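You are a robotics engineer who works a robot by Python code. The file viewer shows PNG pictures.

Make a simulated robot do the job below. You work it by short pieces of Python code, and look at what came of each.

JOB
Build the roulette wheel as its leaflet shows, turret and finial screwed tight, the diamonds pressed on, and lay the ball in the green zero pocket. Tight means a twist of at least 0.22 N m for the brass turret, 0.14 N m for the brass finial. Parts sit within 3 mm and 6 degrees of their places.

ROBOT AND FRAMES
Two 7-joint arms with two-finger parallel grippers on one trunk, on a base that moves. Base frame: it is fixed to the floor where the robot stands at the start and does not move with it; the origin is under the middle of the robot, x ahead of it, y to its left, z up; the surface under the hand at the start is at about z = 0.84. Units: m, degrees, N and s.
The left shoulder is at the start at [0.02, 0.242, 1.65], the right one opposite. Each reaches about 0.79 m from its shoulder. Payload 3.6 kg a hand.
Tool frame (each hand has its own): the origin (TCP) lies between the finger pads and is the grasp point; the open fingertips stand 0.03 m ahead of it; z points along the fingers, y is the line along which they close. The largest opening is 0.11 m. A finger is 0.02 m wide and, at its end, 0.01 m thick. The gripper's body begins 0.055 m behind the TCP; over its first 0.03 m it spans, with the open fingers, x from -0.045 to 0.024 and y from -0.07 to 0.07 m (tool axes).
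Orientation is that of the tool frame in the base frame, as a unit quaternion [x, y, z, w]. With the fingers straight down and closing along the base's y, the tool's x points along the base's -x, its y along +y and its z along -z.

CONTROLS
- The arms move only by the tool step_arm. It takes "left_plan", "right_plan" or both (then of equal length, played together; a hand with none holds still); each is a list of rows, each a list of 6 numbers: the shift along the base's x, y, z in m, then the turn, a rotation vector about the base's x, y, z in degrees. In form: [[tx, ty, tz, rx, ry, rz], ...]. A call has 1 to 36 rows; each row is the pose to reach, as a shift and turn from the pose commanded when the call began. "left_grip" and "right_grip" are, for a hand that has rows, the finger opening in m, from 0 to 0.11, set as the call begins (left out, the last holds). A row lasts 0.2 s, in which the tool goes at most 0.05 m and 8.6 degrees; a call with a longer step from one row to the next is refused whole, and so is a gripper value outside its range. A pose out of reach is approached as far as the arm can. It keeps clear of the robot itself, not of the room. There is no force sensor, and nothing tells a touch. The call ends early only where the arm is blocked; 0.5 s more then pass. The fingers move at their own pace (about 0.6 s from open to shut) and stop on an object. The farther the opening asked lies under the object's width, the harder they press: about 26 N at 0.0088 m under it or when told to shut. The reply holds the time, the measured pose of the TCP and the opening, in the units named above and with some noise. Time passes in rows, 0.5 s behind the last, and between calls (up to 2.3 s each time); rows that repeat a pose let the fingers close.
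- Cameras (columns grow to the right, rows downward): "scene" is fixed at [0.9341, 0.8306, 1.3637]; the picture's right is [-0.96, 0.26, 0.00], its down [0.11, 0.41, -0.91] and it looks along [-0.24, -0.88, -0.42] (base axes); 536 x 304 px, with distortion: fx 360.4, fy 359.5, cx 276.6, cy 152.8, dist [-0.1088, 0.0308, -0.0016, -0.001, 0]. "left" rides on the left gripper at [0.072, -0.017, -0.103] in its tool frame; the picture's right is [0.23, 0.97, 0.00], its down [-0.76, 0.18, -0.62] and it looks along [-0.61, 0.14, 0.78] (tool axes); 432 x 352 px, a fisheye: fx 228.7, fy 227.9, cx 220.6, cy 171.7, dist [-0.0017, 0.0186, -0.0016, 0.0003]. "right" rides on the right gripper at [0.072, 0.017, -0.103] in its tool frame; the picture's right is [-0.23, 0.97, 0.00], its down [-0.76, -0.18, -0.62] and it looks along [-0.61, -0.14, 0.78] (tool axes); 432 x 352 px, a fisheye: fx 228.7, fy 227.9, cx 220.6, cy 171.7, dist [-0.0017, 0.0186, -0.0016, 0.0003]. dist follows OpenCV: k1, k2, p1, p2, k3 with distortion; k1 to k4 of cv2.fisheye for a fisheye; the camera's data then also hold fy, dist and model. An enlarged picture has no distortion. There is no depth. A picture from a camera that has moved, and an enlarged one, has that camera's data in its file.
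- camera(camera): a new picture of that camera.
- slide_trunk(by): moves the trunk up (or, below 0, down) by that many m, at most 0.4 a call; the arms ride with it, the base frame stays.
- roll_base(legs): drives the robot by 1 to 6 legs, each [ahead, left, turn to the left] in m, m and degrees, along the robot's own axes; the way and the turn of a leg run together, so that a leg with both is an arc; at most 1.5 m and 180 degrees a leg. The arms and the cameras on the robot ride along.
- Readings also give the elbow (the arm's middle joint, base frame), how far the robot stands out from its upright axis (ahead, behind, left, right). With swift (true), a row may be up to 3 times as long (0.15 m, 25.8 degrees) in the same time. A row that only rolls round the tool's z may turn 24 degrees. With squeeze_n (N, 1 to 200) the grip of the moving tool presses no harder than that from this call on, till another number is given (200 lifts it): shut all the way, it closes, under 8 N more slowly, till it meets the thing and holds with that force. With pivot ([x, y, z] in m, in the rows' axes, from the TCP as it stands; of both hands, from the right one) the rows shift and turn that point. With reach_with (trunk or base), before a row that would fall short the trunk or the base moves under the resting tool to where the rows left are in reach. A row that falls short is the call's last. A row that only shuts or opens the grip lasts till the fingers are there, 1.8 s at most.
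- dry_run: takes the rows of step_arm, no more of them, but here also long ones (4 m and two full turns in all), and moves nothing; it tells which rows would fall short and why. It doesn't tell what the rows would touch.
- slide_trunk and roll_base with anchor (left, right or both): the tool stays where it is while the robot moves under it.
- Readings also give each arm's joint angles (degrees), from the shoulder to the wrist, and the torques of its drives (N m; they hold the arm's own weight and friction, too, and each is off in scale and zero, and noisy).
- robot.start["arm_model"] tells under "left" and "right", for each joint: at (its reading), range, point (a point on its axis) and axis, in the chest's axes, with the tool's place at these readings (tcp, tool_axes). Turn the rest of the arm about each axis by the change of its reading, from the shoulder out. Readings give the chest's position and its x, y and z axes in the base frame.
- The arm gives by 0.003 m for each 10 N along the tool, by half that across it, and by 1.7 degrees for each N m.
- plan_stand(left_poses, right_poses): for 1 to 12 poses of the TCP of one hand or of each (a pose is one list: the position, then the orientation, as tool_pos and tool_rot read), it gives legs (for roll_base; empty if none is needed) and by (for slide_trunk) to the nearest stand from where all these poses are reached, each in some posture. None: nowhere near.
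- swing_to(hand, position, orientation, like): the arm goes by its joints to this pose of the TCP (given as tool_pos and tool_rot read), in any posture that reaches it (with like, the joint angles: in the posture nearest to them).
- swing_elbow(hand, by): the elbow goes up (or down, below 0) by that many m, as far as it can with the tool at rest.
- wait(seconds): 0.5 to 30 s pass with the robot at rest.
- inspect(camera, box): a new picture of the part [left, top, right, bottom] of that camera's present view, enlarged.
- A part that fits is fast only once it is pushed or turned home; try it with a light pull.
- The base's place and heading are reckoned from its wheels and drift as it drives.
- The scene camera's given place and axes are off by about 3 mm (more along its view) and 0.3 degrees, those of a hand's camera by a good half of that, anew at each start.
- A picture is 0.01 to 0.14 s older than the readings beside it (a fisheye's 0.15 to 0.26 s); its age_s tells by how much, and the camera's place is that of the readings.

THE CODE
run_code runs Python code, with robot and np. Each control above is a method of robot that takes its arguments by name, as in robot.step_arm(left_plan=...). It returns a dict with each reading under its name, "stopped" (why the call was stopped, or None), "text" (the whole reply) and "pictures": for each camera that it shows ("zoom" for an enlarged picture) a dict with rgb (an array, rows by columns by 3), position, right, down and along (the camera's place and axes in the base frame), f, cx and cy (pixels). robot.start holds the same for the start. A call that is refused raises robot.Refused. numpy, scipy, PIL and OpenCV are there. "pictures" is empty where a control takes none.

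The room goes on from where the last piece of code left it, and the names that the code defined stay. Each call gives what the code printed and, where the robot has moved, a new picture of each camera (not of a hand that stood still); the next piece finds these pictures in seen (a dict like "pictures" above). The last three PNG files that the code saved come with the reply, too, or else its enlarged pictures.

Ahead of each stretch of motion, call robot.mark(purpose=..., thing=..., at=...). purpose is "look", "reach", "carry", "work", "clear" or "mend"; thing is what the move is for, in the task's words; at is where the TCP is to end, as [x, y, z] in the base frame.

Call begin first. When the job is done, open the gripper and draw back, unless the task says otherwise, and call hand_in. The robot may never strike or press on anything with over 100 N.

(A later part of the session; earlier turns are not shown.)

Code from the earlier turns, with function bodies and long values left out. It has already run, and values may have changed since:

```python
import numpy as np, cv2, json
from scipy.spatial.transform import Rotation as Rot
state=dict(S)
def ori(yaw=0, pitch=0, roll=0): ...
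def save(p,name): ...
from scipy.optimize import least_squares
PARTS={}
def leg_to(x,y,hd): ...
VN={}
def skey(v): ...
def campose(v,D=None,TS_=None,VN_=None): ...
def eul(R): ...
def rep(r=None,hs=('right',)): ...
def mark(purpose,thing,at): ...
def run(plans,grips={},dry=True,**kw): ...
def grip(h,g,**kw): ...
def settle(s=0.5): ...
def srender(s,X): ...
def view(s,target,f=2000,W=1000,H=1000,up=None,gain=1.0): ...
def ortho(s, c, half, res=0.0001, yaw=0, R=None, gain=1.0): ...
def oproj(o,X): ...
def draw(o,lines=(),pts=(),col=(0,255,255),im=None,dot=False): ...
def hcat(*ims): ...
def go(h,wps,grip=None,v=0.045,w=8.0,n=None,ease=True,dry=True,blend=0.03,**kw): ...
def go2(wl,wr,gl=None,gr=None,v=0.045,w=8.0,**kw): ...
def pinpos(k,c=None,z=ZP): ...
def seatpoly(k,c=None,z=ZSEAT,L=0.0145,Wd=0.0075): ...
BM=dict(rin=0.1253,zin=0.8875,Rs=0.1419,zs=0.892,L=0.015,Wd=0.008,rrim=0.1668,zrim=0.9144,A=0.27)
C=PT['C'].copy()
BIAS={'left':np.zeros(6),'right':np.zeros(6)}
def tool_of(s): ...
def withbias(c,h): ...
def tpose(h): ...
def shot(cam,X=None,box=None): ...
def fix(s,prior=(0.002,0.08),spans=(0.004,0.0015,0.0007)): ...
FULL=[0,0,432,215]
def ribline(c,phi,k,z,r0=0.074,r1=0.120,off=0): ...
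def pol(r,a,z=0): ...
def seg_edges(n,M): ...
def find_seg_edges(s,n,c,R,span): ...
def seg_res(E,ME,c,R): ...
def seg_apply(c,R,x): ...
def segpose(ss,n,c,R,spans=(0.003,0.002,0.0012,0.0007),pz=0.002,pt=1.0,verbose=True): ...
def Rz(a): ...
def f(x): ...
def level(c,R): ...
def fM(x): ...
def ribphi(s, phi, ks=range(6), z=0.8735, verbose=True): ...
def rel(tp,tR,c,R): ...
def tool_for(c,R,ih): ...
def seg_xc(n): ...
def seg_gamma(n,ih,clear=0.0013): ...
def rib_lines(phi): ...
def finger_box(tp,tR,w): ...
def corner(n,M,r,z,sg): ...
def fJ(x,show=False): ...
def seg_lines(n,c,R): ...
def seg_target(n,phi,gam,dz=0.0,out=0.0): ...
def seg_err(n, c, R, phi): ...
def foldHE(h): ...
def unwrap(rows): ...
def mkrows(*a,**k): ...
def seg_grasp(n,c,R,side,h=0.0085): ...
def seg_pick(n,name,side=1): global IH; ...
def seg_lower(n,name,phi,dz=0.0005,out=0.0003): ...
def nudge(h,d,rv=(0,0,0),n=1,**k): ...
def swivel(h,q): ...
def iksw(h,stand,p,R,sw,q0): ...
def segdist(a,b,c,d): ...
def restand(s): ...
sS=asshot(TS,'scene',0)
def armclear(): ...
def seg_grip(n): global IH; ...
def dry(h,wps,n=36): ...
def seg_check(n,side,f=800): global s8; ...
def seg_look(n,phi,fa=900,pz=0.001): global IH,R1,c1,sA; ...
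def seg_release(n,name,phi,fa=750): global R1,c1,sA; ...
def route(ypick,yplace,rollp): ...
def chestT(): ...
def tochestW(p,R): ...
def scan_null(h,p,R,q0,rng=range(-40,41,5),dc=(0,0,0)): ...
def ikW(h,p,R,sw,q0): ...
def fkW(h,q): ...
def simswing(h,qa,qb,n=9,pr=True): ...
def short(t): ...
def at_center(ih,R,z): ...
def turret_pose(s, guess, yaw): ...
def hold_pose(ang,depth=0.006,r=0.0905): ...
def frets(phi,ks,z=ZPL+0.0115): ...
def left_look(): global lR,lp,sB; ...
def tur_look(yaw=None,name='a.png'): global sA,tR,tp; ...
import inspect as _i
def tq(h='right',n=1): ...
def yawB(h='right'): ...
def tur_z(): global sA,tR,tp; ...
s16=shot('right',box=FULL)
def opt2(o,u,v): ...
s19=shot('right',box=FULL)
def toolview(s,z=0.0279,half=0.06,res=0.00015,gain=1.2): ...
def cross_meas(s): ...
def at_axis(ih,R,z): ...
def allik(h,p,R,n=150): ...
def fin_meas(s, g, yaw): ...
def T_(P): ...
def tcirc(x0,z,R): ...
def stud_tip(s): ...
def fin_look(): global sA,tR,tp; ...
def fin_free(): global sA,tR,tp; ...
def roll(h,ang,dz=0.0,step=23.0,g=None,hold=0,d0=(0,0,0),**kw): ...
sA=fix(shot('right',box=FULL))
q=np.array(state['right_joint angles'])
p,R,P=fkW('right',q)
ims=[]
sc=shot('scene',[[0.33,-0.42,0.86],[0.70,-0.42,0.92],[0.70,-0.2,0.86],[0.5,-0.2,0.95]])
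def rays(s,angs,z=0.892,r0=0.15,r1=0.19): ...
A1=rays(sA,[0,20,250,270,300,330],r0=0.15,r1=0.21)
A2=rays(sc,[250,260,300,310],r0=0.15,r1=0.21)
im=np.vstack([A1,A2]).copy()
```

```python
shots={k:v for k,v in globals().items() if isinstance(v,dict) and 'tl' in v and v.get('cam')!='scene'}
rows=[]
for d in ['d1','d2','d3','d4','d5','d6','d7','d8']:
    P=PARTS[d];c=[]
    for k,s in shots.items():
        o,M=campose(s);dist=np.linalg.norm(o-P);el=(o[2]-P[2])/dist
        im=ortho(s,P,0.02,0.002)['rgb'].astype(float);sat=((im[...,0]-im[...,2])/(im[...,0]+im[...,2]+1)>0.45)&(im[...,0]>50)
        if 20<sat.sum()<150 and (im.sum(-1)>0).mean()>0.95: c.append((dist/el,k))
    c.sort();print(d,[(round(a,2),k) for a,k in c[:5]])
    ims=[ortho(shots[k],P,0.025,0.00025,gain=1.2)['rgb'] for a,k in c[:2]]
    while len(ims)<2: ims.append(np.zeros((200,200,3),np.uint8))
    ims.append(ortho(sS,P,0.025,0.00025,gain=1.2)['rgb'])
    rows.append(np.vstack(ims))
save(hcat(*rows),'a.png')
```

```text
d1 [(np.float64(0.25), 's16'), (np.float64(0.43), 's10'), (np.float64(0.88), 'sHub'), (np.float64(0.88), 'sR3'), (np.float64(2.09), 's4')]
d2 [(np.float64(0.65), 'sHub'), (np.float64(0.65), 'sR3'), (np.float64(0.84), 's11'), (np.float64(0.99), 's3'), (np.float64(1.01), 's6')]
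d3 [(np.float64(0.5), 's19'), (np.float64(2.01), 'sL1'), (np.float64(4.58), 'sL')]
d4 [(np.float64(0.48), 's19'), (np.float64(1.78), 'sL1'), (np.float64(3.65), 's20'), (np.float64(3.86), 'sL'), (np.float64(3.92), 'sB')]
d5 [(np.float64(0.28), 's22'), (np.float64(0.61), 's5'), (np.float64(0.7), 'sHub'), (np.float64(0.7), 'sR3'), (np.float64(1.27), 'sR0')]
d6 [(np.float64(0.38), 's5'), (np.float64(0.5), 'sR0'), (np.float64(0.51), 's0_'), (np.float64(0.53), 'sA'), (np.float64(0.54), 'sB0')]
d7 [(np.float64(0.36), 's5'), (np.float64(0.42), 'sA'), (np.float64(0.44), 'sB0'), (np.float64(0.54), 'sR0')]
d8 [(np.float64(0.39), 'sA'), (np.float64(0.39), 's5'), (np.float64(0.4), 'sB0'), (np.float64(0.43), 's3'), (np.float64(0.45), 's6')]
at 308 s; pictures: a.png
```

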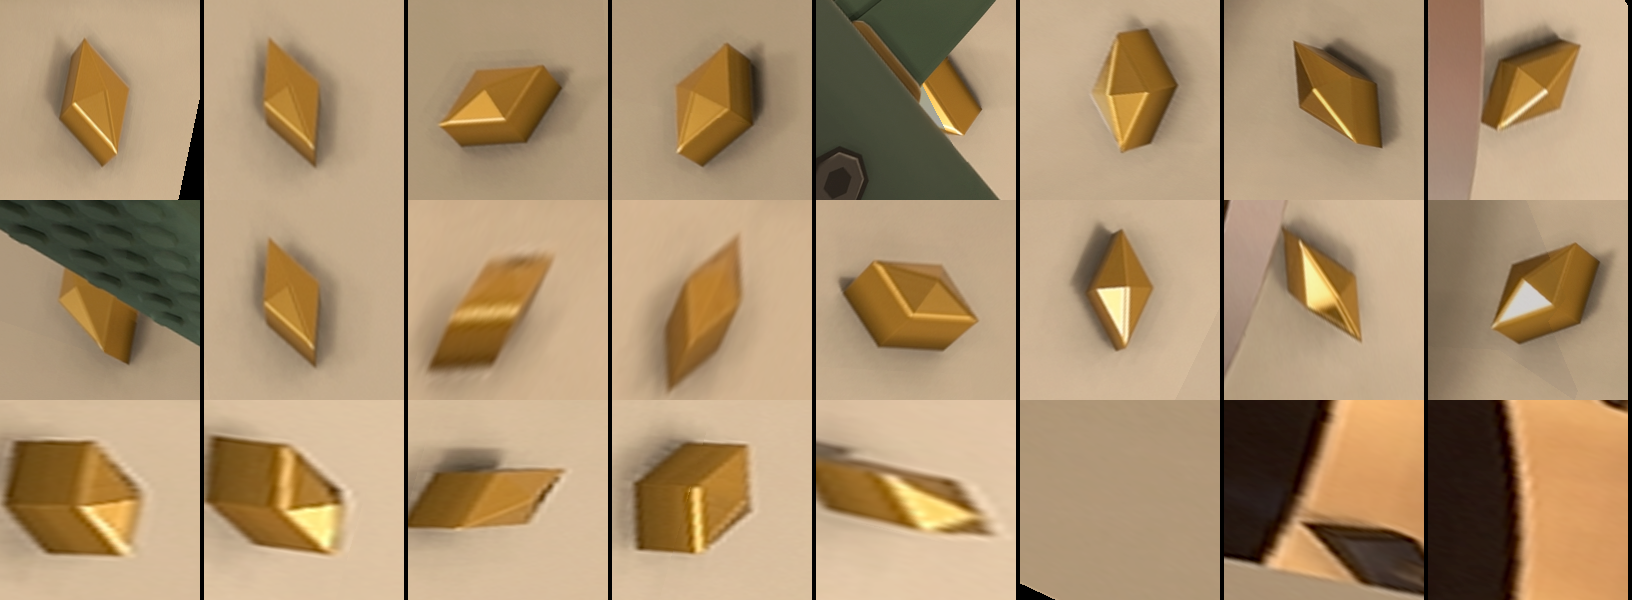

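```python
from scipy.spatial import ConvexHull
from scipy.ndimage import gaussian_filter1d
DD=np.array([0.015,0.0075,0.006,0.003])  # half long, half short, wall, pyramid
def dverts(c,R,D):
    a,b,h,p=D;q=np.array([[a,0,0],[0,b,0],[-a,0,0],[0,-b,0]]);return c+R.apply(np.vstack([q,q+[0,0,h],[[0,0,h+p]]]))
def dsil(s,V):
    o=campose(s)[0];d=V.mean(0)-o;d/=np.linalg.norm(d);e1=np.cross(d,[0.3,0.5,0.1]);e1/=np.linalg.norm(e1);e2=np.cross(d,e1)
    W_=(V-o)/((V-o)@d)[:,None];hv=ConvexHull(np.c_[W_@e1,W_@e2]).vertices;return [(hv[i],hv[(i+1)%len(hv)]) for i in range(len(hv))]
def brass(im):
    im=im.astype(float);return (im[...,0]-im[...,2])/(im[...,0]+im[...,2]+8)
def dia_edges(s,V,span):
    o=campose(s)[0];cen=V.mean(0);out=[]
    for i,j in dsil(s,V):
        A,B=V[i],V[j];n=np.cross(A-o,B-o);n/=np.linalg.norm(n)
        if n@(cen-A)>0: n=-n
        L=np.linalg.norm(np.cross(B-A,(A-o)/np.linalg.norm(A-o)));m=int(L/0.0007)
        if m<3: continue
        t=np.linspace(0.12,0.88,m);ks=np.arange(-span-0.0003,span+0.0003,0.00002);u=(B-A)/np.linalg.norm(B-A)
        P=(A+t[:,None]*(B-A))[:,None]+ks[None,:,None]*n
        im=np.mean([srender(s,P+k*u).astype(float) for k in(-0.00015,0,0.00015)],0);f=brass(im);lum=im[...,2]
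        g=-gaussian_filter1d(f,4,axis=1,order=1);g[:,:15]=0;g[:,-15:]=0;gl=gaussian_filter1d(lum,4,axis=1,order=1)
        for r in range(m):
            k=g[r].argmax();ins,ou=f[r,max(k-15,0)],f[r,min(k+15,len(ks)-1)];po=im[r,min(k+15,len(ks)-1)]
            if ins-ou<0.15 or po[1]>po[0] or im[r].sum(-1).min()==0: continue
            lo=max(k-8,1);hi=min(k+9,len(ks)-1)
            if gl[r,lo:hi].max()>0.8: k=lo+gl[r,lo:hi].argmax()
            out.append((i,j,P[r,k]))
    return out
def dia_res(s,E,V):
    if not E: return np.zeros(0)
    o=campose(s)[0];I=np.array([e[0] for e in E]);J=np.array([e[1] for e in E]);P=np.array([e[2] for e in E])
    n=np.cross(V[I]-o,V[J]-o);n/=np.linalg.norm(n,axis=1)[:,None];d=P-o;L=np.linalg.norm(d,axis=1)
    return (n*d).sum(1)/L*0.15/0.00005
def dia_fit(ss,c,yaw,D=None,freez=False,freeD=False,spans=(0.004,0.002,0.001,0.0005),R0_=None,pr=True):
    ss=ss if isinstance(ss,list) else [ss];D=DD.copy() if D is None else np.array(D);x=np.r_[c,np.radians(yaw),D];z0=c[2]
    mk=lambda x:dverts(x[:3],(R0_ if R0_ is not None else Rot.identity())*Rot.from_rotvec([0,0,x[3]]),x[4:])
    for sp in spans:
        Es=[dia_edges(s,mk(x),sp) for s in ss];fine=sp<0.0015
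        f=lambda x:np.r_[np.concatenate([dia_res(s,E,mk(x)) for s,E in zip(ss,Es)]),(x[2]-z0)/(0.01 if freez and fine else 1e-6),(x[4:]-D)/(0.003 if freeD and fine else 1e-6)]
        so=least_squares(f,x,x_scale=[1e-3]*3+[0.05]+[1e-3]*4,loss='soft_l1');x=so.x
    e=np.concatenate([dia_res(s,E,mk(x)) for s,E in zip(ss,Es)])
    if pr: print('  dia',x[:3].round(5),'yaw %.2f'%np.degrees(x[3]),'D',(x[4:]*1000).round(2),'n',len(e),'med %.2f'%np.median(np.abs(e)))
    dia_fit.V=mk(x);dia_fit.Es=Es;return x[:3],np.degrees(x[3]),x[4:]
def dlines(V): return [V[[0,1,2,3,0]],V[[4,5,6,7,4]]]+[V[[i,i+4,8]] for i in range(4)]
def dshow(s,V,E=None,size=400,f=None):
    dist=np.linalg.norm(campose(s)[0]-V.mean(0));v=view(s,V.mean(0),f or size*dist/0.042,size,size,gain=1.2)
    return draw(v,dlines(V),[e[2] for e in E] if E else [],(0,255,255),dot=1)
DIA={};ims=[]
for d,k,y,off in (('d1','s16',15,(0,0.001)),('d2','sR3',24,(0.002,0.002)),('d3','s19',-60,(0,0.002)),('d4','s19',-24,(0,0)),('d5','s5',77,(-0.001,0)),('d6','sA',1,(0.002,0)),('d7','sA',37,(0.003,0)),('d8','sA',-45,(0.001,0))):
    P=PARTS[d].copy();P[:2]+=off;P[2]=0.841;print(d,end='');c,y,D=dia_fit(shots[k],P,y,freeD=True);DIA[d]=(c,y);ims.append(dshow(shots[k],dia_fit.V,dia_fit.Es[0]))
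save(np.vstack([hcat(*ims[:4]),hcat(*ims[4:])]),'a.png')
```

```text
d1  dia [ 0.9151 -0.4804  0.841 ] yaw 15.55 D [14.91  7.45  7.28  3.  ] n 98 med 0.24
d2  dia [ 0.7733 -0.4754  0.841 ] yaw 21.56 D [14.76  7.33  7.4   3.  ] n 79 med 0.32
d3  dia [ 0.9276 -0.2002  0.841 ] yaw -60.05 D [14.86  7.45  7.63  3.  ] n 102 med 0.20
d4  dia [ 0.8753 -0.169   0.841 ] yaw -23.45 D [14.98  7.31  7.49  3.  ] n 103 med 0.66
d5  dia [ 0.5728 -0.8349  0.841 ] yaw 61.43 D [14.98  6.39  7.63  3.  ] n 100 med 1.14
d6  dia [ 0.3376 -0.4437  0.841 ] yaw 1.78 D [15.35  7.64  6.33  3.  ] n 70 med 0.45
d7  dia [ 0.4237 -0.4543  0.841 ] yaw 31.17 D [14.75  7.38  7.8   3.  ] n 87 med 0.55
d8  dia [ 0.4887 -0.4639  0.841 ] yaw -44.62 D [14.76  7.45  7.45  3.  ] n 94 med 0.47
at 308 s; pictures: a.png
```

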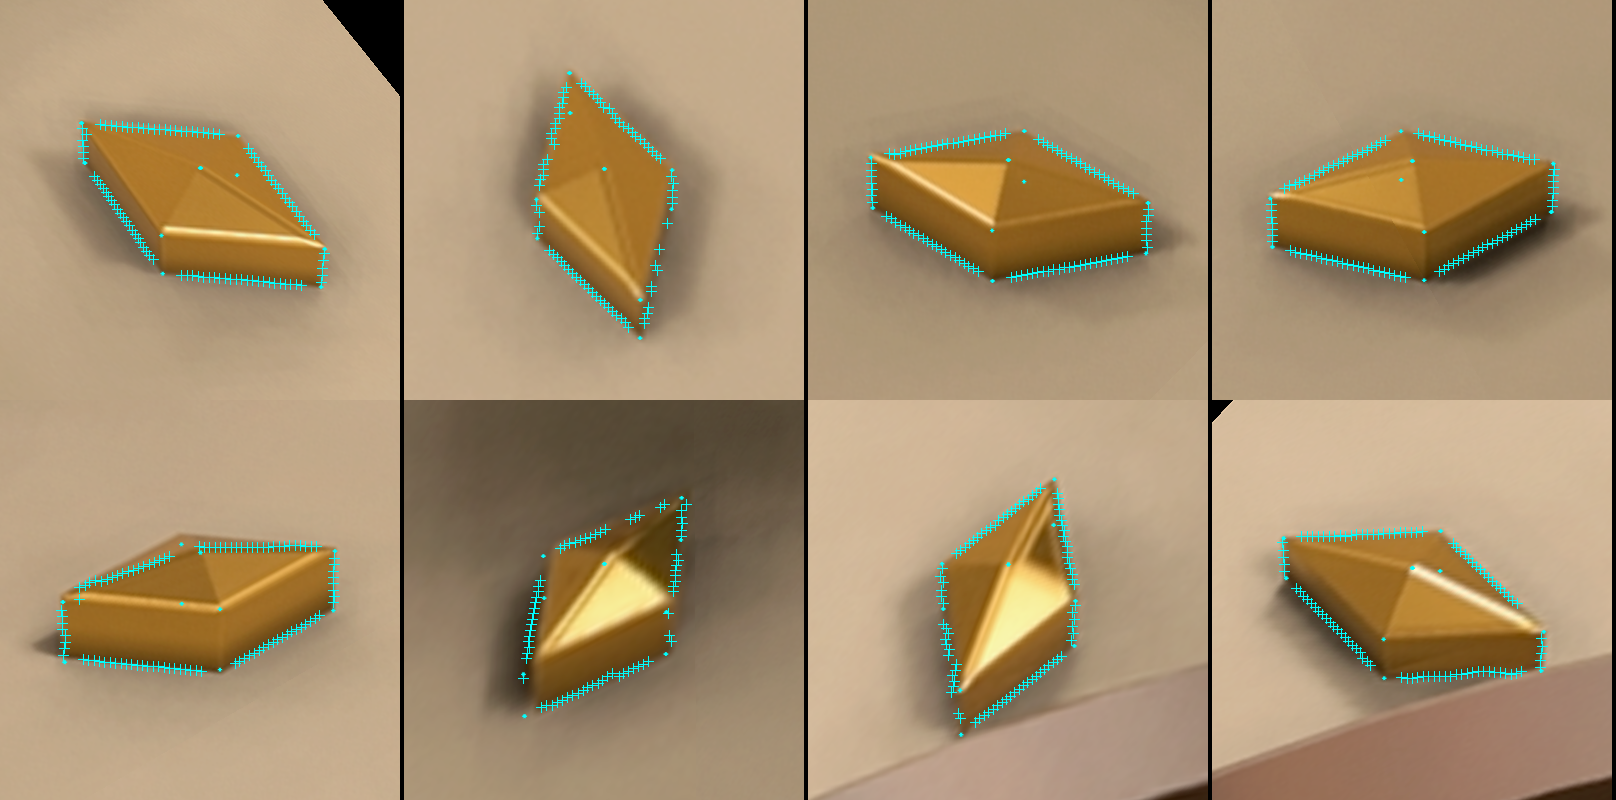

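```python
DD=np.array([0.015,0.0075,0.0075,0.0027])
for d,k in (('d1','s16'),('d2','sR3'),('d3','s19'),('d4','s19'),('d5','s5'),('d6','s5'),('d7','s5'),('d8','sA')):
    print(d,end='');c,y,D=dia_fit(shots[k],*DIA[d],spans=(0.002,0.001,0.0005));DIA[d]=(c,y)
def gridded(o):
    im=o['rgb'].copy()
    for x in np.arange(0.85,1.11,0.05):
        v=int(o['H']/2-(x-o['c'][0])/o['res'])
        if 0<=v<o['H']: im[v,::4]=(0,255,255)
    return im
a=ortho(s16,[0.97,-0.35,0.841],(0.3,0.13),0.0005,gain=1.3);b=ortho(s19,[0.97,-0.35,0.841],(0.3,0.13),0.0005,gain=1.3)
sc=shot('scene',[[0.85,-0.65,0.84],[1.1,-0.65,0.84],[1.1,-0.05,0.84],[0.85,-0.05,0.84]]);VN[skey(sc)]=VN[skey(sS)]
c_=ortho(sc,[0.97,-0.35,0.841],(0.3,0.13),0.0005,gain=1.3)
save(np.vstack([gridded(a),gridded(b),gridded(c_)]),'a.png')
```

```text
d1  dia [ 0.9151 -0.4803  0.841 ] yaw 15.39 D [15.   7.5  7.5  2.7] n 98 med 1.18
d2  dia [ 0.7733 -0.4754  0.841 ] yaw 21.98 D [15.   7.5  7.5  2.7] n 82 med 0.70
d3  dia [ 0.9277 -0.2001  0.841 ] yaw -60.23 D [15.   7.5  7.5  2.7] n 102 med 0.19
d4  dia [ 0.8753 -0.1691  0.841 ] yaw -23.53 D [15.   7.5  7.5  2.7] n 103 med 0.60
d5  dia [ 0.5733 -0.8352  0.841 ] yaw 60.17 D [15.   7.5  7.5  2.7] n 101 med 0.68
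d6  dia [ 0.3359 -0.4427  0.841 ] yaw 1.51 D [15.   7.5  7.5  2.7] n 90 med 0.48
d7  dia [ 0.423 -0.454  0.841] yaw 32.40 D [15.   7.5  7.5  2.7] n 79 med 0.72
d8  dia [ 0.4887 -0.4638  0.841 ] yaw -44.77 D [15.   7.5  7.5  2.7] n 95 med 0.59
at 308 s; pictures: a.png
```

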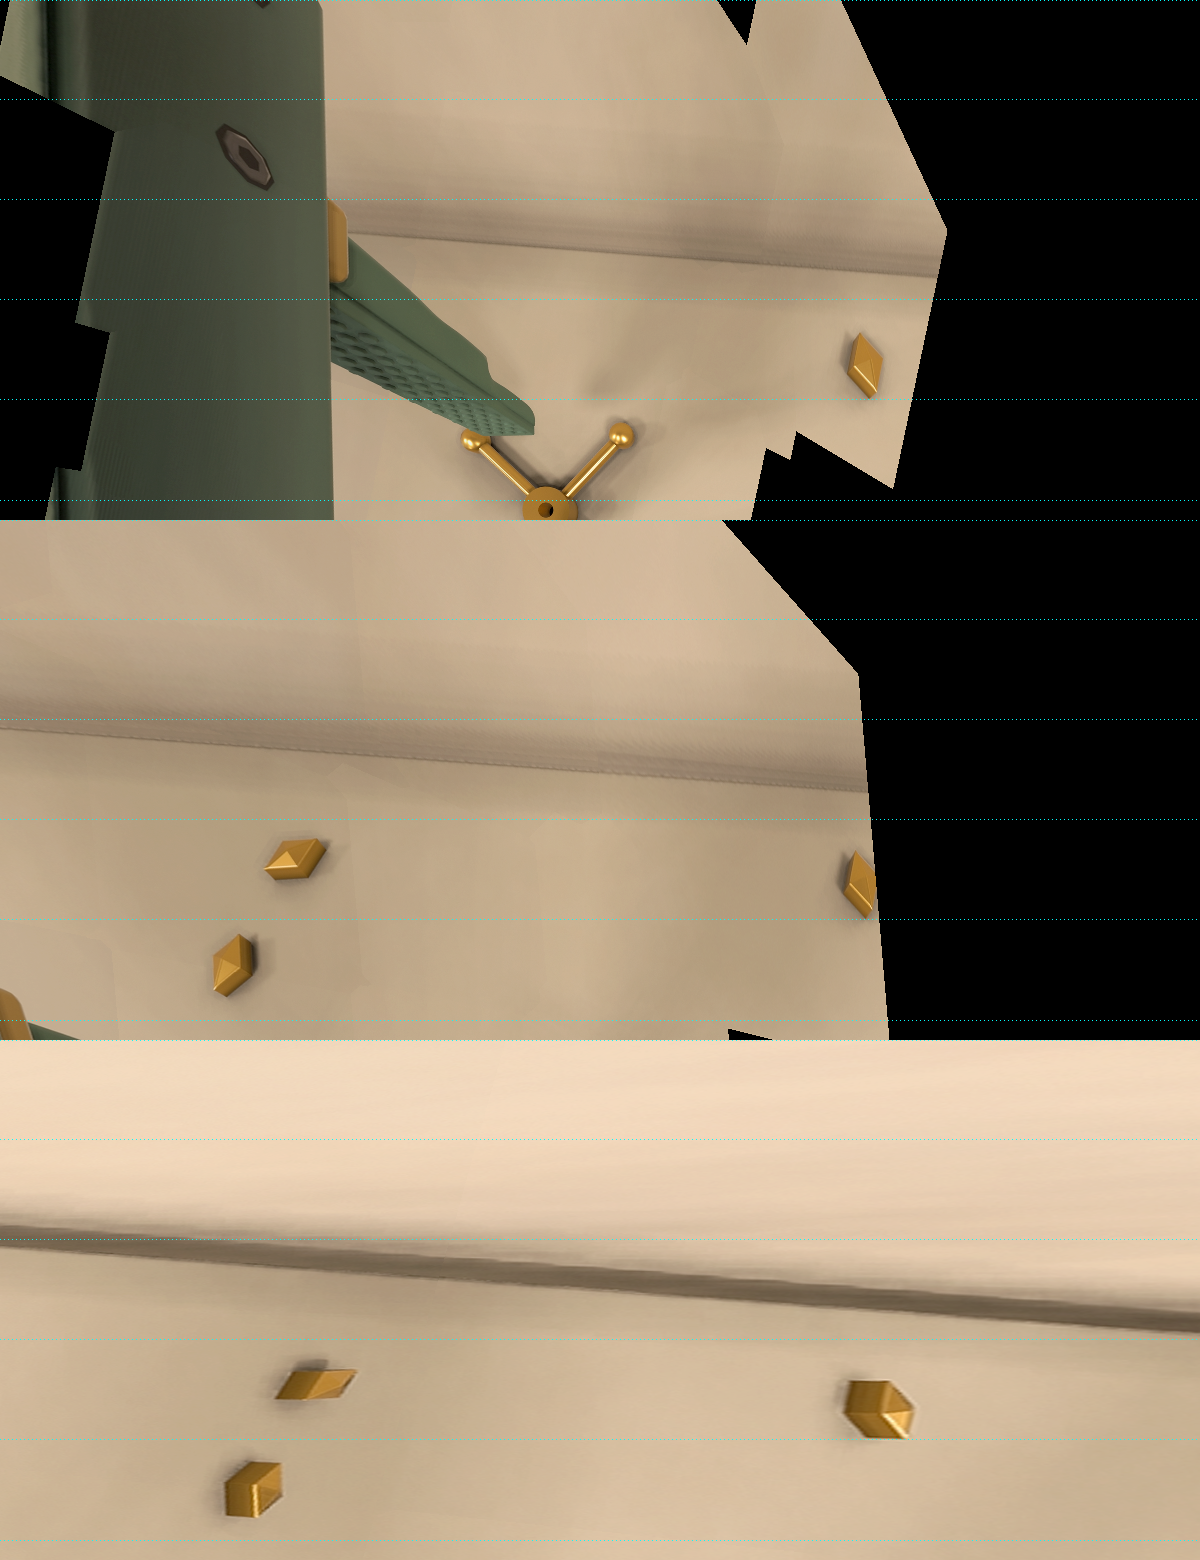

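```python
z1=robot.inspect(camera='scene',box=[130,224,220,304])['pictures']['zoom']['rgb']
z2=robot.inspect(camera='scene',box=[150,0,280,120])['pictures']['zoom']['rgb']
z3=robot.inspect(camera='scene',box=[416,20,536,140])['pictures']['zoom']['rgb']
print(z1.shape,z2.shape,z3.shape)
from PIL import Image
rs=lambda a:np.array(Image.fromarray(a).resize((int(a.shape[1]*640/a.shape[0]),640)))
save(hcat(rs(z1),rs(z2),rs(z3)),'a.png')
```

```text
(306, 536, 3) (306, 536, 3) (306, 536, 3)
at 308 s; pictures: none, as the robot has not moved
```

View /tmp/a.png

```text
The path /tmp/a.png does not exist. Please provide a valid path.
```

```python
save(np.vstack([hcat(z1,z2),hcat(z3,z3*0)]),'c.png')
```

```text
at 308 s; pictures: c.png
```

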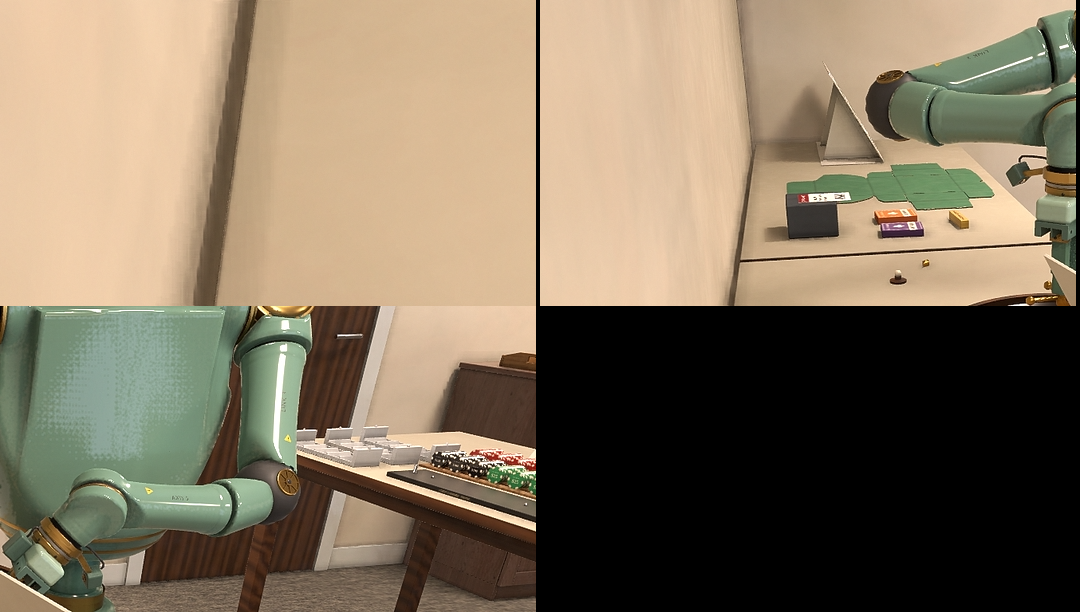

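```python
TH=np.degrees(np.arctan(0.5));ZT=0.841
def dia_tcp(c,psi,e,pitch=0,tip=0.003):
    # TCP so that the fingertips' middle is 'tip' over the diamond's underside and the diamond's centre lies e ahead of it
    R=ori(psi,pitch);ah=np.array([np.cos(np.radians(psi)),np.sin(np.radians(psi)),0]);return np.array(c)+[0,0,tip]-e*ah-R.apply([0,0,0.0298]),R
c,y=DIA['d2'];g,Rg=dia_tcp(c,y+180-TH,-0.002);hv=g+[0,0,0.04]
p,R=tpose('right');pl,Rl=tpose('left')
mark('clear','finial',p+[0,0,0.033])
r=run({'left':[[0,0,0,0,0,0]]*2+[[0,0,0.006,0,0,0],[0,0,0.018,0,0,0],[0,0,0.04,0,0,0]],'right':[[0,0,0,0,0,0]]*2+[[0,0,0.006,0,0,0],[0,0,0.018,0,0,0],[0,0,0.033,0,0,0]]},{'left':0.0045,'right':0.033},True,squeeze_n=200)
mark('reach','diamond',hv)
r=go2([(pl+[-0.02,0.007,0.075],Rl),(np.array([0.15,-0.14,1.0]),Rl)],[(np.array([0.62,-0.31,1.035]),ori(150)),(hv+[0,0,0.04],Rg),(hv,Rg)])
BIAS['right']=np.zeros(6);r=settle();rep(r,('right','left'))
s23=shot('right',box=FULL)
c,y,_=dia_fit(s23,c,y);V=dia_fit.V;E=dia_fit.Es[0];c2,y2,_=dia_fit(s23,c,y,freez=True,spans=(0.001,0.0005))
save(dshow(s23,dia_fit.V,dia_fit.Es[0],800),'a.png')
```

```text
t=313.2 
  right [ 0.7711 -0.4753  0.9123] [174.87   0.01  -0.36] w=0.0329 j [46, 114, -102, 103, 113, -35, -110] elb [ 0.662 -0.591  1.349] tq [-1.1, 11.22, 3.62, -1.39, -0.13, -0.07, 0.07]
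  left [ 0.1503 -0.1378  1.0008] [-20.43  41.36   0.14] w=0.0045 j [42, 44, -59, 128, 98, -79, -8] elb [-0.244 -0.161  1.091] tq [9.34, 1.46, 5.76, 3.85, 0.24, 0.46, 0.03]
  dia [ 0.7739 -0.476   0.841 ] yaw 21.30 D [15.   7.5  7.5  2.7] n 96 med 1.98
  dia [ 0.7725 -0.4754  0.8373] yaw 20.93 D [15.   7.5  7.5  2.7] n 96 med 0.99
at 313 s; pictures: scene, right, left, a.png
```

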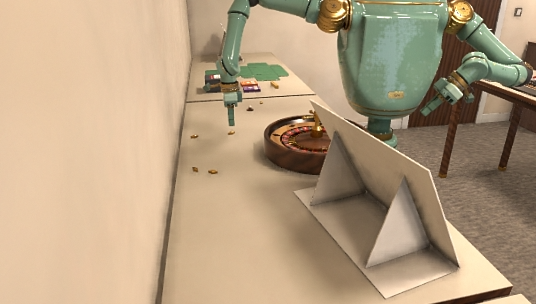

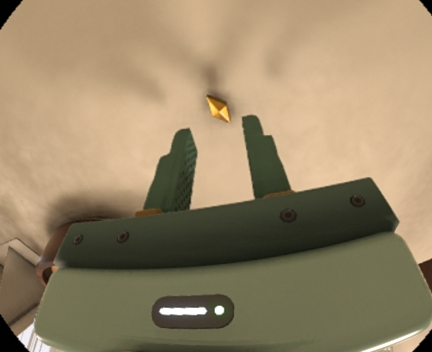

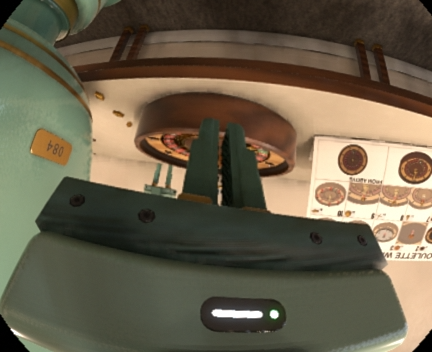

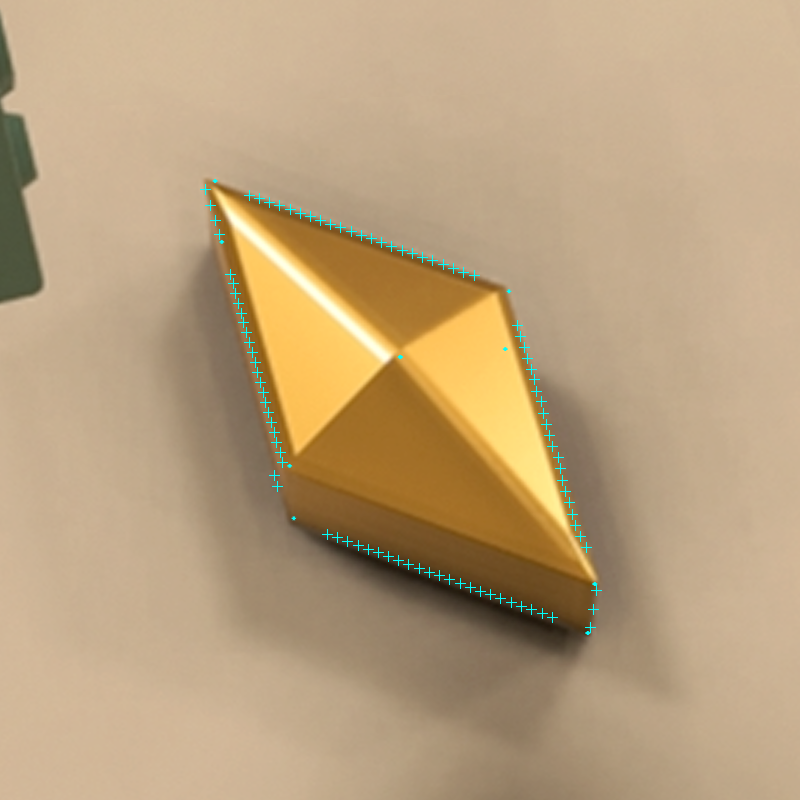

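```python
_de0=dia_edges
def dia_edges(s,V,span):
    if span>0.0015: return _de0(s,V,span)
    o=campose(s)[0];cen=V.mean(0);out=[];st=0.00001
    for i,j in dsil(s,V):
        A,B=V[i],V[j];n=np.cross(A-o,B-o);n/=np.linalg.norm(n)
        if n@(cen-A)>0: n=-n
        L=np.linalg.norm(np.cross(B-A,(A-o)/np.linalg.norm(A-o)));m=int(L/0.0006)
        if m<3: continue
        t=np.linspace(0.1,0.9,m);ks=np.arange(-span-0.0003,span+0.0004,st);u=(B-A)/np.linalg.norm(B-A)
        P=(A+t[:,None]*(B-A))[:,None]+ks[None,:,None]*n
        im=np.mean([srender(s,P+k*u).astype(float) for k in np.linspace(-0.0003,0.0003,5)],0)
        G=gaussian_filter1d(im,6,axis=1,order=1);g=np.sqrt((G**2).sum(-1));g[:,:25]=0;g[:,-35:]=0;f=brass(im)
        for r in range(m):
            if im[r].sum(-1).min()==0: continue
            pk=np.where((g[r,1:-1]>g[r,:-2])&(g[r,1:-1]>=g[r,2:])&(g[r,1:-1]>0.6))[0]+1;pk=pk[(pk>26)&(pk<len(ks)-37)]
            if not len(pk): continue
            k=pk[-1];po=im[r,k+20:k+35].mean(0)
            if po[1]>po[0]*0.97 or f[r,k+25]>0.45 or f[r,max(k-22,0)]<f[r,k+25]+0.04: continue
            out.append((i,j,P[r,k]))
    return out
c2,y2,_=dia_fit(s23,c,y,freez=True,spans=(0.0008,0.0005,0.0004))
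a=dshow(s23,dia_fit.V,dia_fit.Es[0],800)
c3,y3,D3=dia_fit(s23,c,y,freeD=True,spans=(0.0008,0.0005,0.0004))
for d,k in (('d1','s16'),('d3','s19'),('d4','s19'),('d7','sA'),('d8','sA')):
    print(d,end='');dia_fit(shots[k],*DIA[d],freeD=True,spans=(0.0008,0.0005,0.0004))
save(a,'a.png')
```

```text
dia [ 0.7756 -0.4767  0.8443] yaw 20.74 D [15.   7.5  7.5  2.7] n 112 med 1.10
  dia [ 0.7747 -0.4764  0.841 ] yaw 21.81 D [14.72  7.36  9.53  2.7 ] n 111 med 0.30
d1  dia [ 0.9152 -0.4803  0.841 ] yaw 15.02 D [15.    7.45  7.64  2.7 ] n 115 med 0.61
d3  dia [ 0.9276 -0.2002  0.841 ] yaw -59.99 D [14.89  7.42  7.74  2.7 ] n 117 med 0.19
d4  dia [ 0.8752 -0.1694  0.841 ] yaw -24.44 D [14.97  7.22  7.92  2.7 ] n 96 med 0.25
d7  dia [ 0.4237 -0.4544  0.841 ] yaw 31.20 D [15.06  7.53  7.46  2.7 ] n 89 med 0.30
d8  dia [ 0.4888 -0.4636  0.841 ] yaw -43.89 D [14.8   7.31  8.1   2.7 ] n 98 med 0.38
at 313 s; pictures: a.png
```

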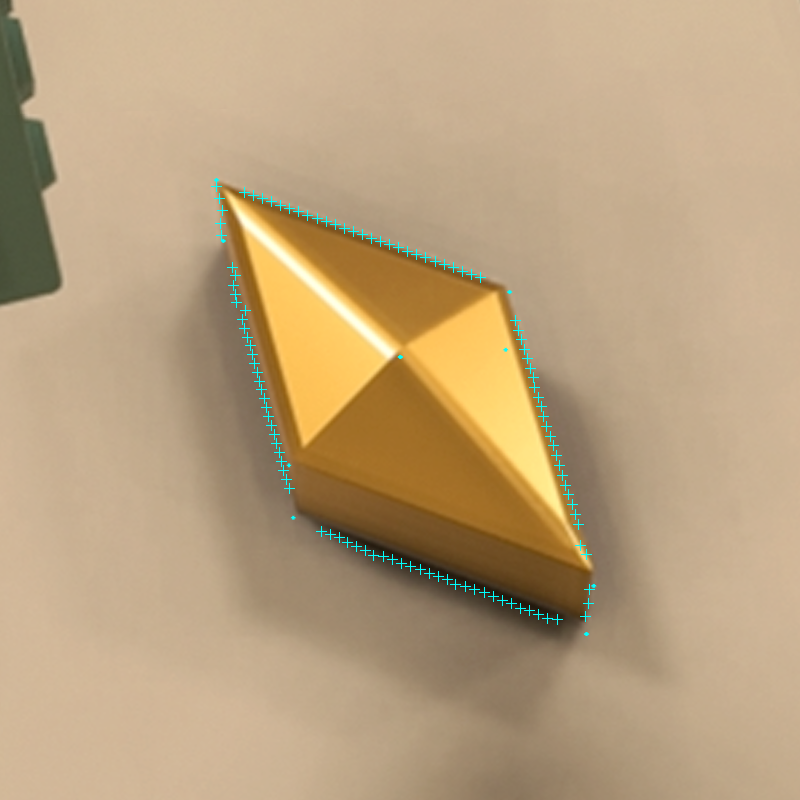

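```python
c=np.array([0.7735,-0.4758,0.840]);y=21.4
g,Rg=dia_tcp(c,y+180-TH,-0.002);mark('reach','diamond',g)
r=go('right',[(g,Rg)],v=0.02,grip=0.026);r=settle();rep(r)
s24=shot('right',box=FULL);tp,tR=s24['tool']
o=toolview(s24,0.0253,0.022,0.00005);save(o['rgb'],'a.png')
sc=shot('scene',[tp+[-0.04,0,-0.05],tp+[0.04,0,0.02]]);VN[skey(sc)]=VN[skey(sS)]
save(view(sc,tp+[0,0,-0.02],16000,880,700,gain=1.3)['rgb'],'b.png')
```

```text
t=314.9 
  right [ 0.7716 -0.4764  0.8719] [174.87   0.15   0.2 ] w=0.0259 j [46, 107, -107, 98, 112, -30, -110] elb [ 0.677 -0.572  1.319] tq [-0.19, 10.98, 2.97, -1.28, -0.13, -0.1, 0.08]
at 315 s; pictures: scene, right, a.png, b.png
```

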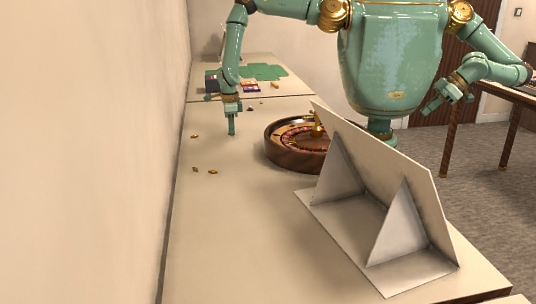

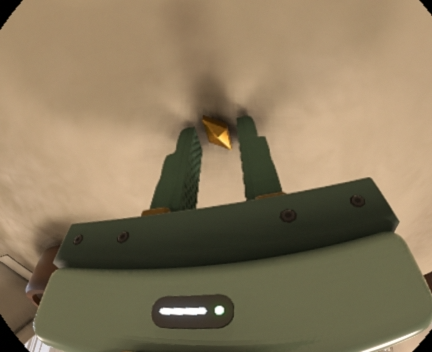

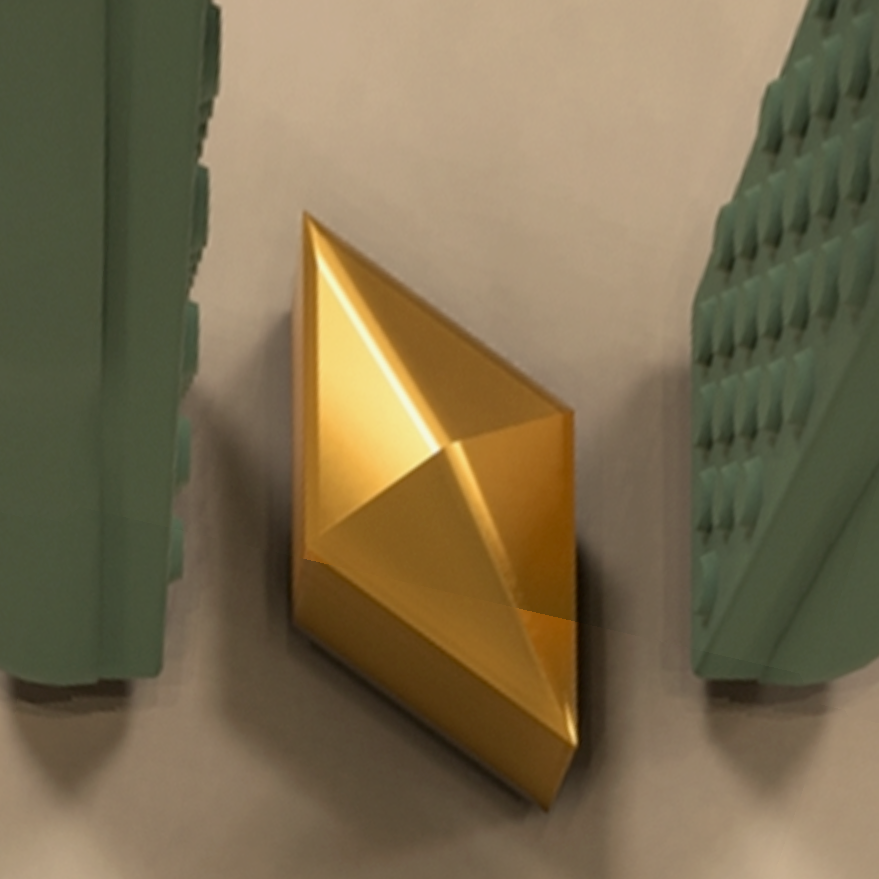

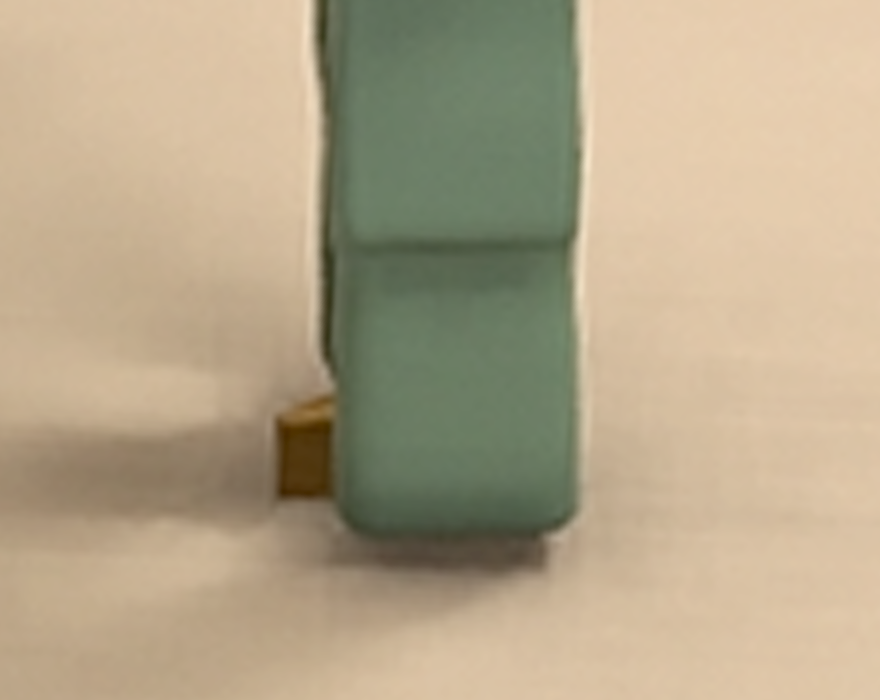

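```python
DD=np.array([0.015,0.0075,0.008,0.003])
r=grip('right',0.0);print(state['right_gripper_width'])
def seat_pose(k): return np.array([C[0]+BM['Rs']*np.cos(np.radians(k+BM['A'])),C[1]+BM['Rs']*np.sin(np.radians(k+BM['A'])),BM['zs']]),k+BM['A']+(0 if k%90==63 else 90)
print(pinpos(333),seat_pose(333),C)
S,al=seat_pose(333);gs,Rs_=dia_tcp(S,al-180-TH,-0.00195,tip=0.0034);print(gs,eul(Rs_))
p,R=tpose('right');mark('carry','diamond',gs)
wps=[(p+[0,0,0.06],R),(np.array([0.70,-0.38,0.972]),ori(148)),(gs+[0,0,0.045],Rs_),(gs+[0,0,0.018],Rs_)]
print(dry('right',wps))
qn=np.array(state['right_joint angles']);print(swivel('right',qn))
for w_,R_ in wps:
    qn,e=ikW('right',w_,R_,swivel('right',qn),qn);print(qn.round(),round(e,3))
```

```text
0.0129
[ 0.6405 -0.2982  0.8959] (array([ 0.6406, -0.2983,  0.892 ]), 333.27) [ 0.5137 -0.2344  0.8957]
[ 0.6395 -0.2967  0.9252] [126.7  -0.    0. ]
every row is in reach
146.13216364424798
[  35.  116.  -94.  104.  120.  -34. -114.] 0.0
[ 10. 121. -63. 122. 105. -32. -54.] 0.0
[-17. 124. -31. 127.  96. -33.  -6.] 0.0
[-24. 120. -27. 124.  90. -32.  -1.] 0.0
at 316 s; pictures: scene, right
```

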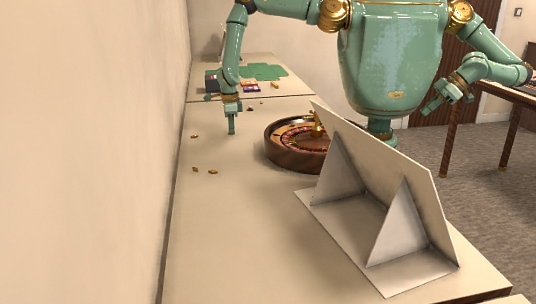

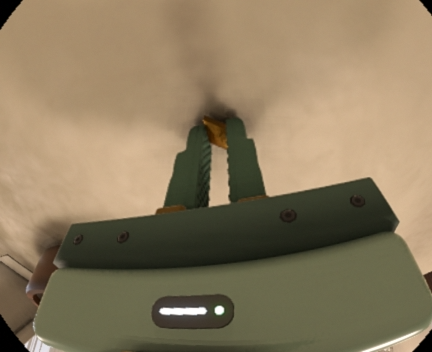

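```python
s25=shot('right',box=FULL)
r=go('right',wps,v=0.04,blend=0.015);r=settle();rep(r)
sA=fix(shot('right',box=FULL));tp,tR=sA['tool']
a=toolview(s25,0.0253,0.022,0.00005);b=toolview(sA,0.0253,0.022,0.00005);save(hcat(a['rgb'],b['rgb']),'a.png')
sc=shot('scene',[tp+[-0.04,0,-0.06],tp+[0.04,0,0.02]]);VN[skey(sc)]=VN[skey(sS)]
o=ortho(sA,S,0.022,0.00005,yaw=eul(tR)[0],gain=1.4)
save(hcat(view(sc,tp+[0,0,-0.035],16000,880,879,gain=1.3)['rgb'],o['rgb']),'b.png')
```

```text
t=318.7 
  right [ 0.6391 -0.2977  0.9427] [127.     0.35  -0.03] w=0.0129 j [28, 101, -62, 125, 92, -62, 0] elb [ 0.691 -0.523  1.31 ] tq [4.58, 10.6, 5.01, 0.81, -0.13, -0.06, 0.08]
loc right n [49, 68, 38] med 0.35 in 0.92 dW [0.0002 0.091  0.2964] rot [-0.01  0.03  0.01]
  tool [ 0.639  -0.2976  0.943 ] [127.01   0.36  -0.01]
at 319 s; pictures: scene, right, a.png, b.png
```

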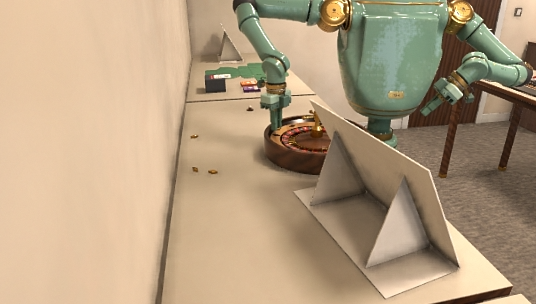

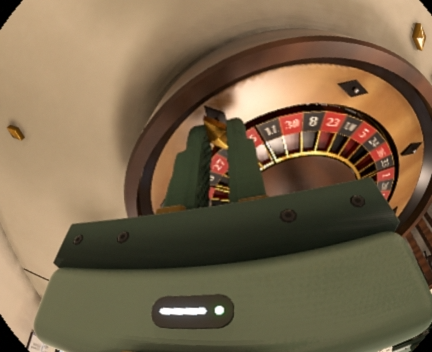

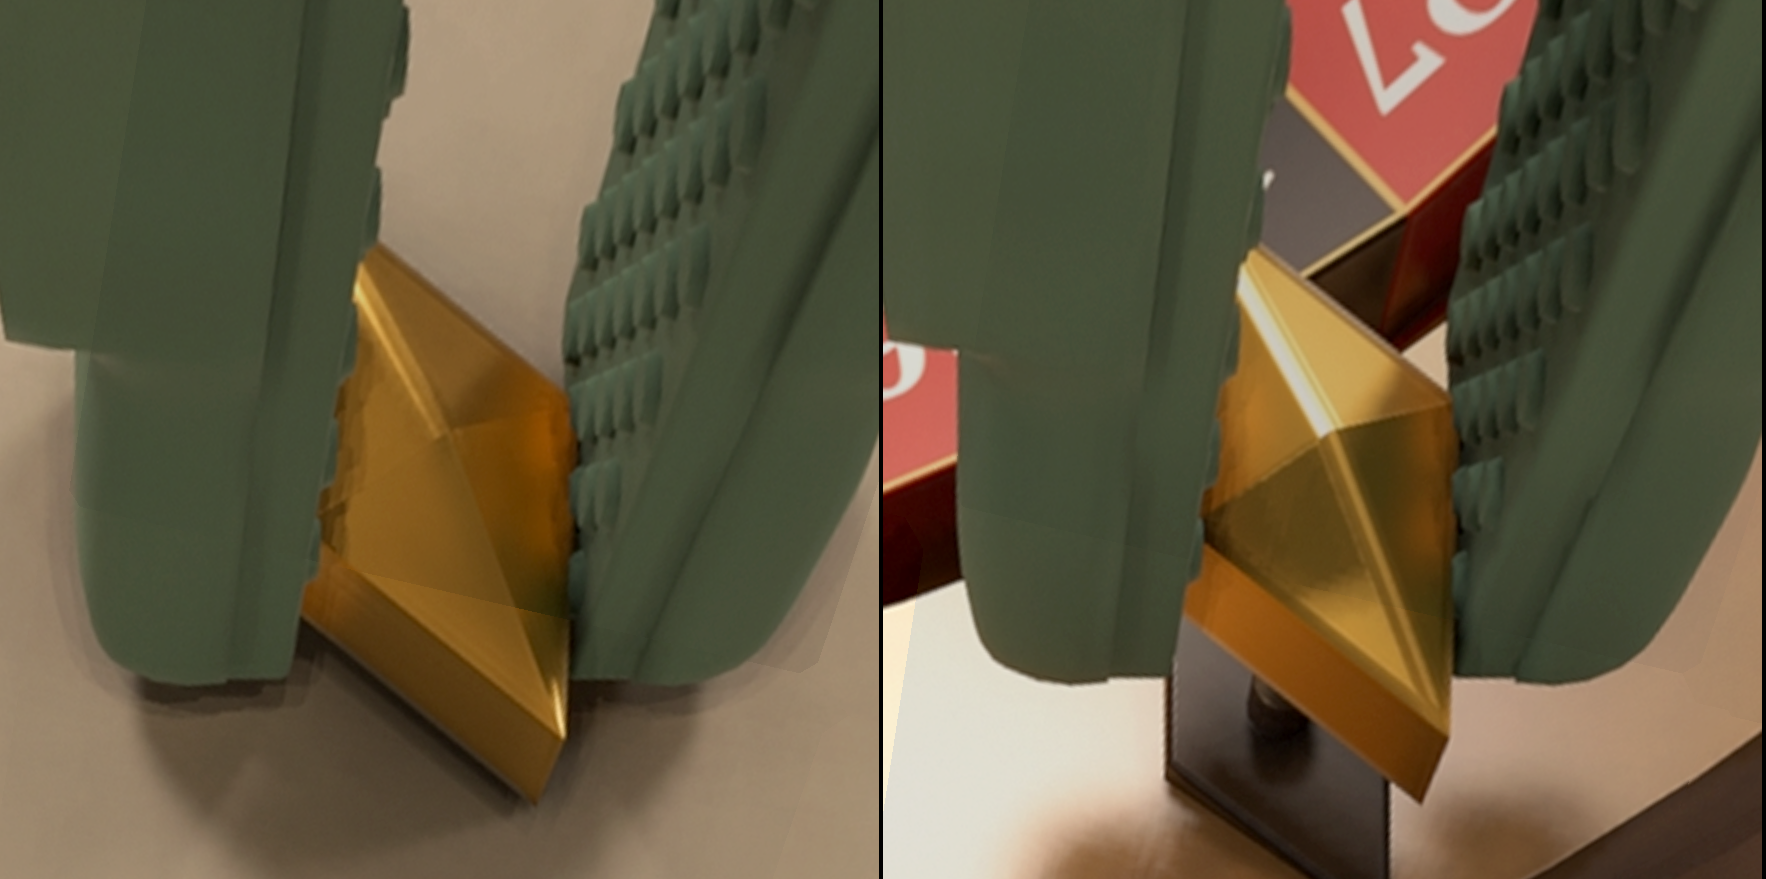

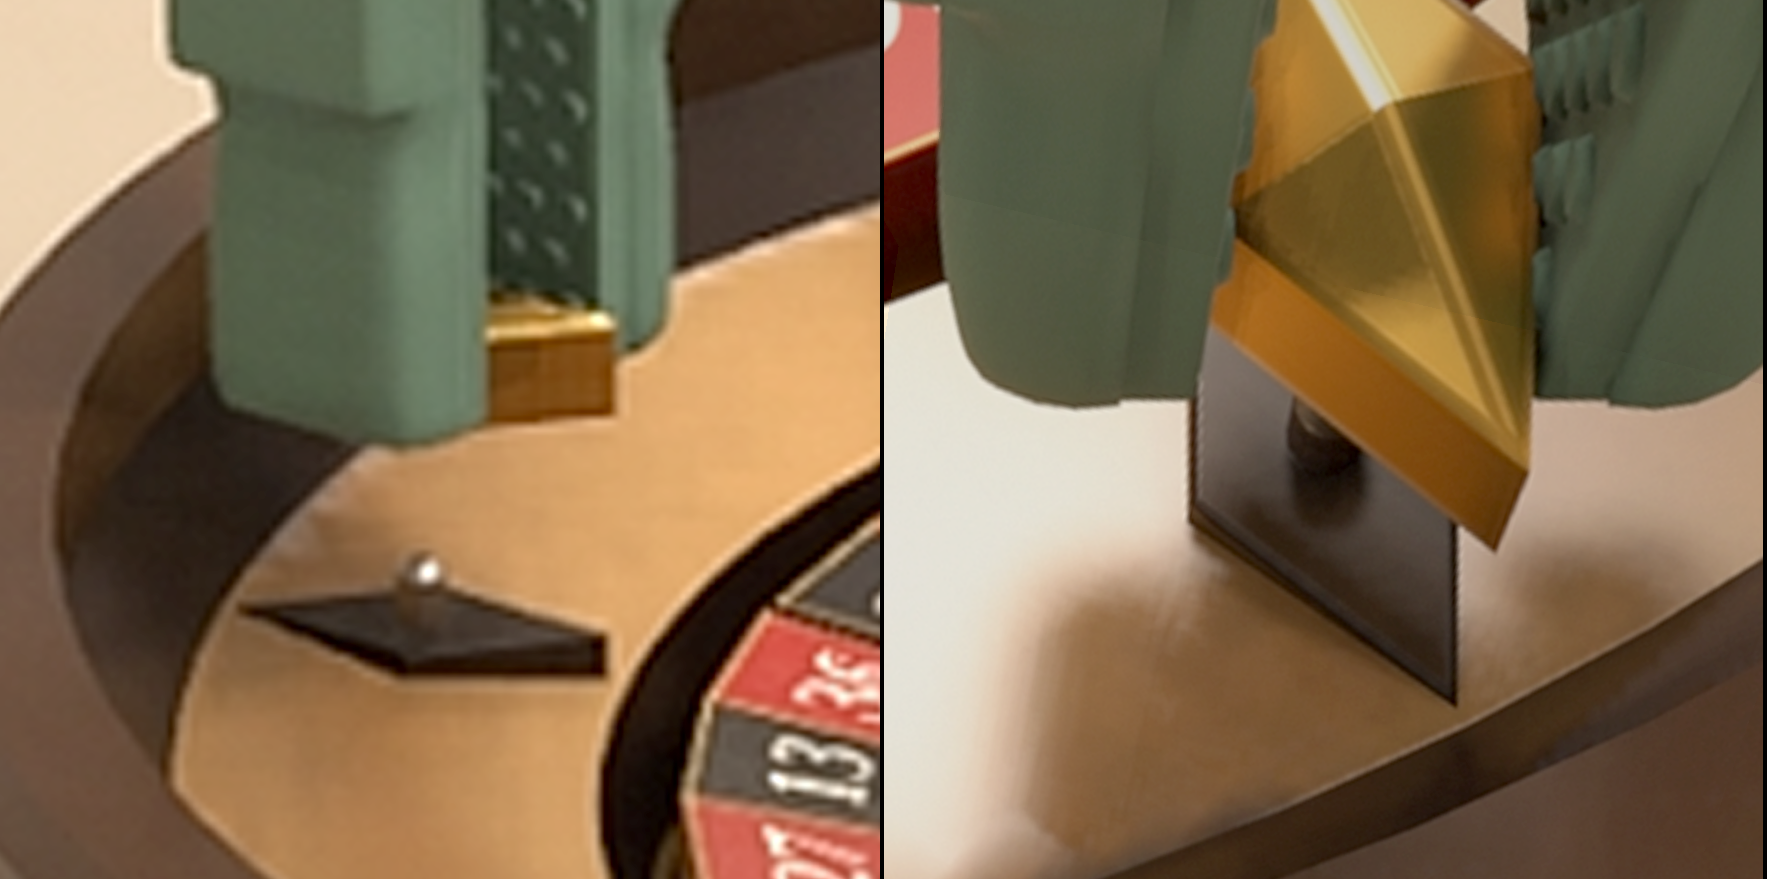

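```python
IHd=np.array([0.00141,0.0001,0.0332])
def dia_over(S,R,z): return np.array([S[0],S[1],S[2]+z])-R.apply(IHd)
def dia_look(S,scene=True):
    global sA,tp,tR
    sA=fix(shot('right',box=FULL));tp,tR=sA['tool'];u=tp+tR.apply(IHd);print('  underside off the seat (mm)',((u-S)*1000).round(2))
    b=toolview(sA,0.0253,0.022,0.00005)['rgb']
    if scene:
        sc=shot('scene',[tp+[-0.04,0,-0.06],tp+[0.04,0,0.02]]);VN[skey(sc)]=VN[skey(sS)];b=hcat(b,view(sc,S+[0,0,0.008],16000,880,879,gain=1.3)['rgb'])
    save(b,'a.png');return u-S
Rs_=ori(126.7)
r=go('right',[(dia_over(S,Rs_,0.0065),Rs_)],v=0.01);r=settle();rep(r);e_=dia_look(S)
```

```text
t=319.9 
  right [ 0.6399 -0.2982  0.9325] [126.6   -0.36   0.13] w=0.0129 j [27, 99, -62, 124, 91, -63, 1] elb [ 0.693 -0.518  1.3  ] tq [4.46, 10.88, 4.99, 0.97, -0.09, -0.08, 0.06]
loc right n [58, 51, 31] med 0.41 in 0.95 dW [-0.8436  0.7187  0.0776] rot [ 0.    0.06 -0.04]
  tool [ 0.639  -0.2975  0.9323] [126.55  -0.33   0.16]
  underside off the seat (mm) [-0.82 -0.66  7.08]
at 320 s; pictures: scene, right, a.png
```

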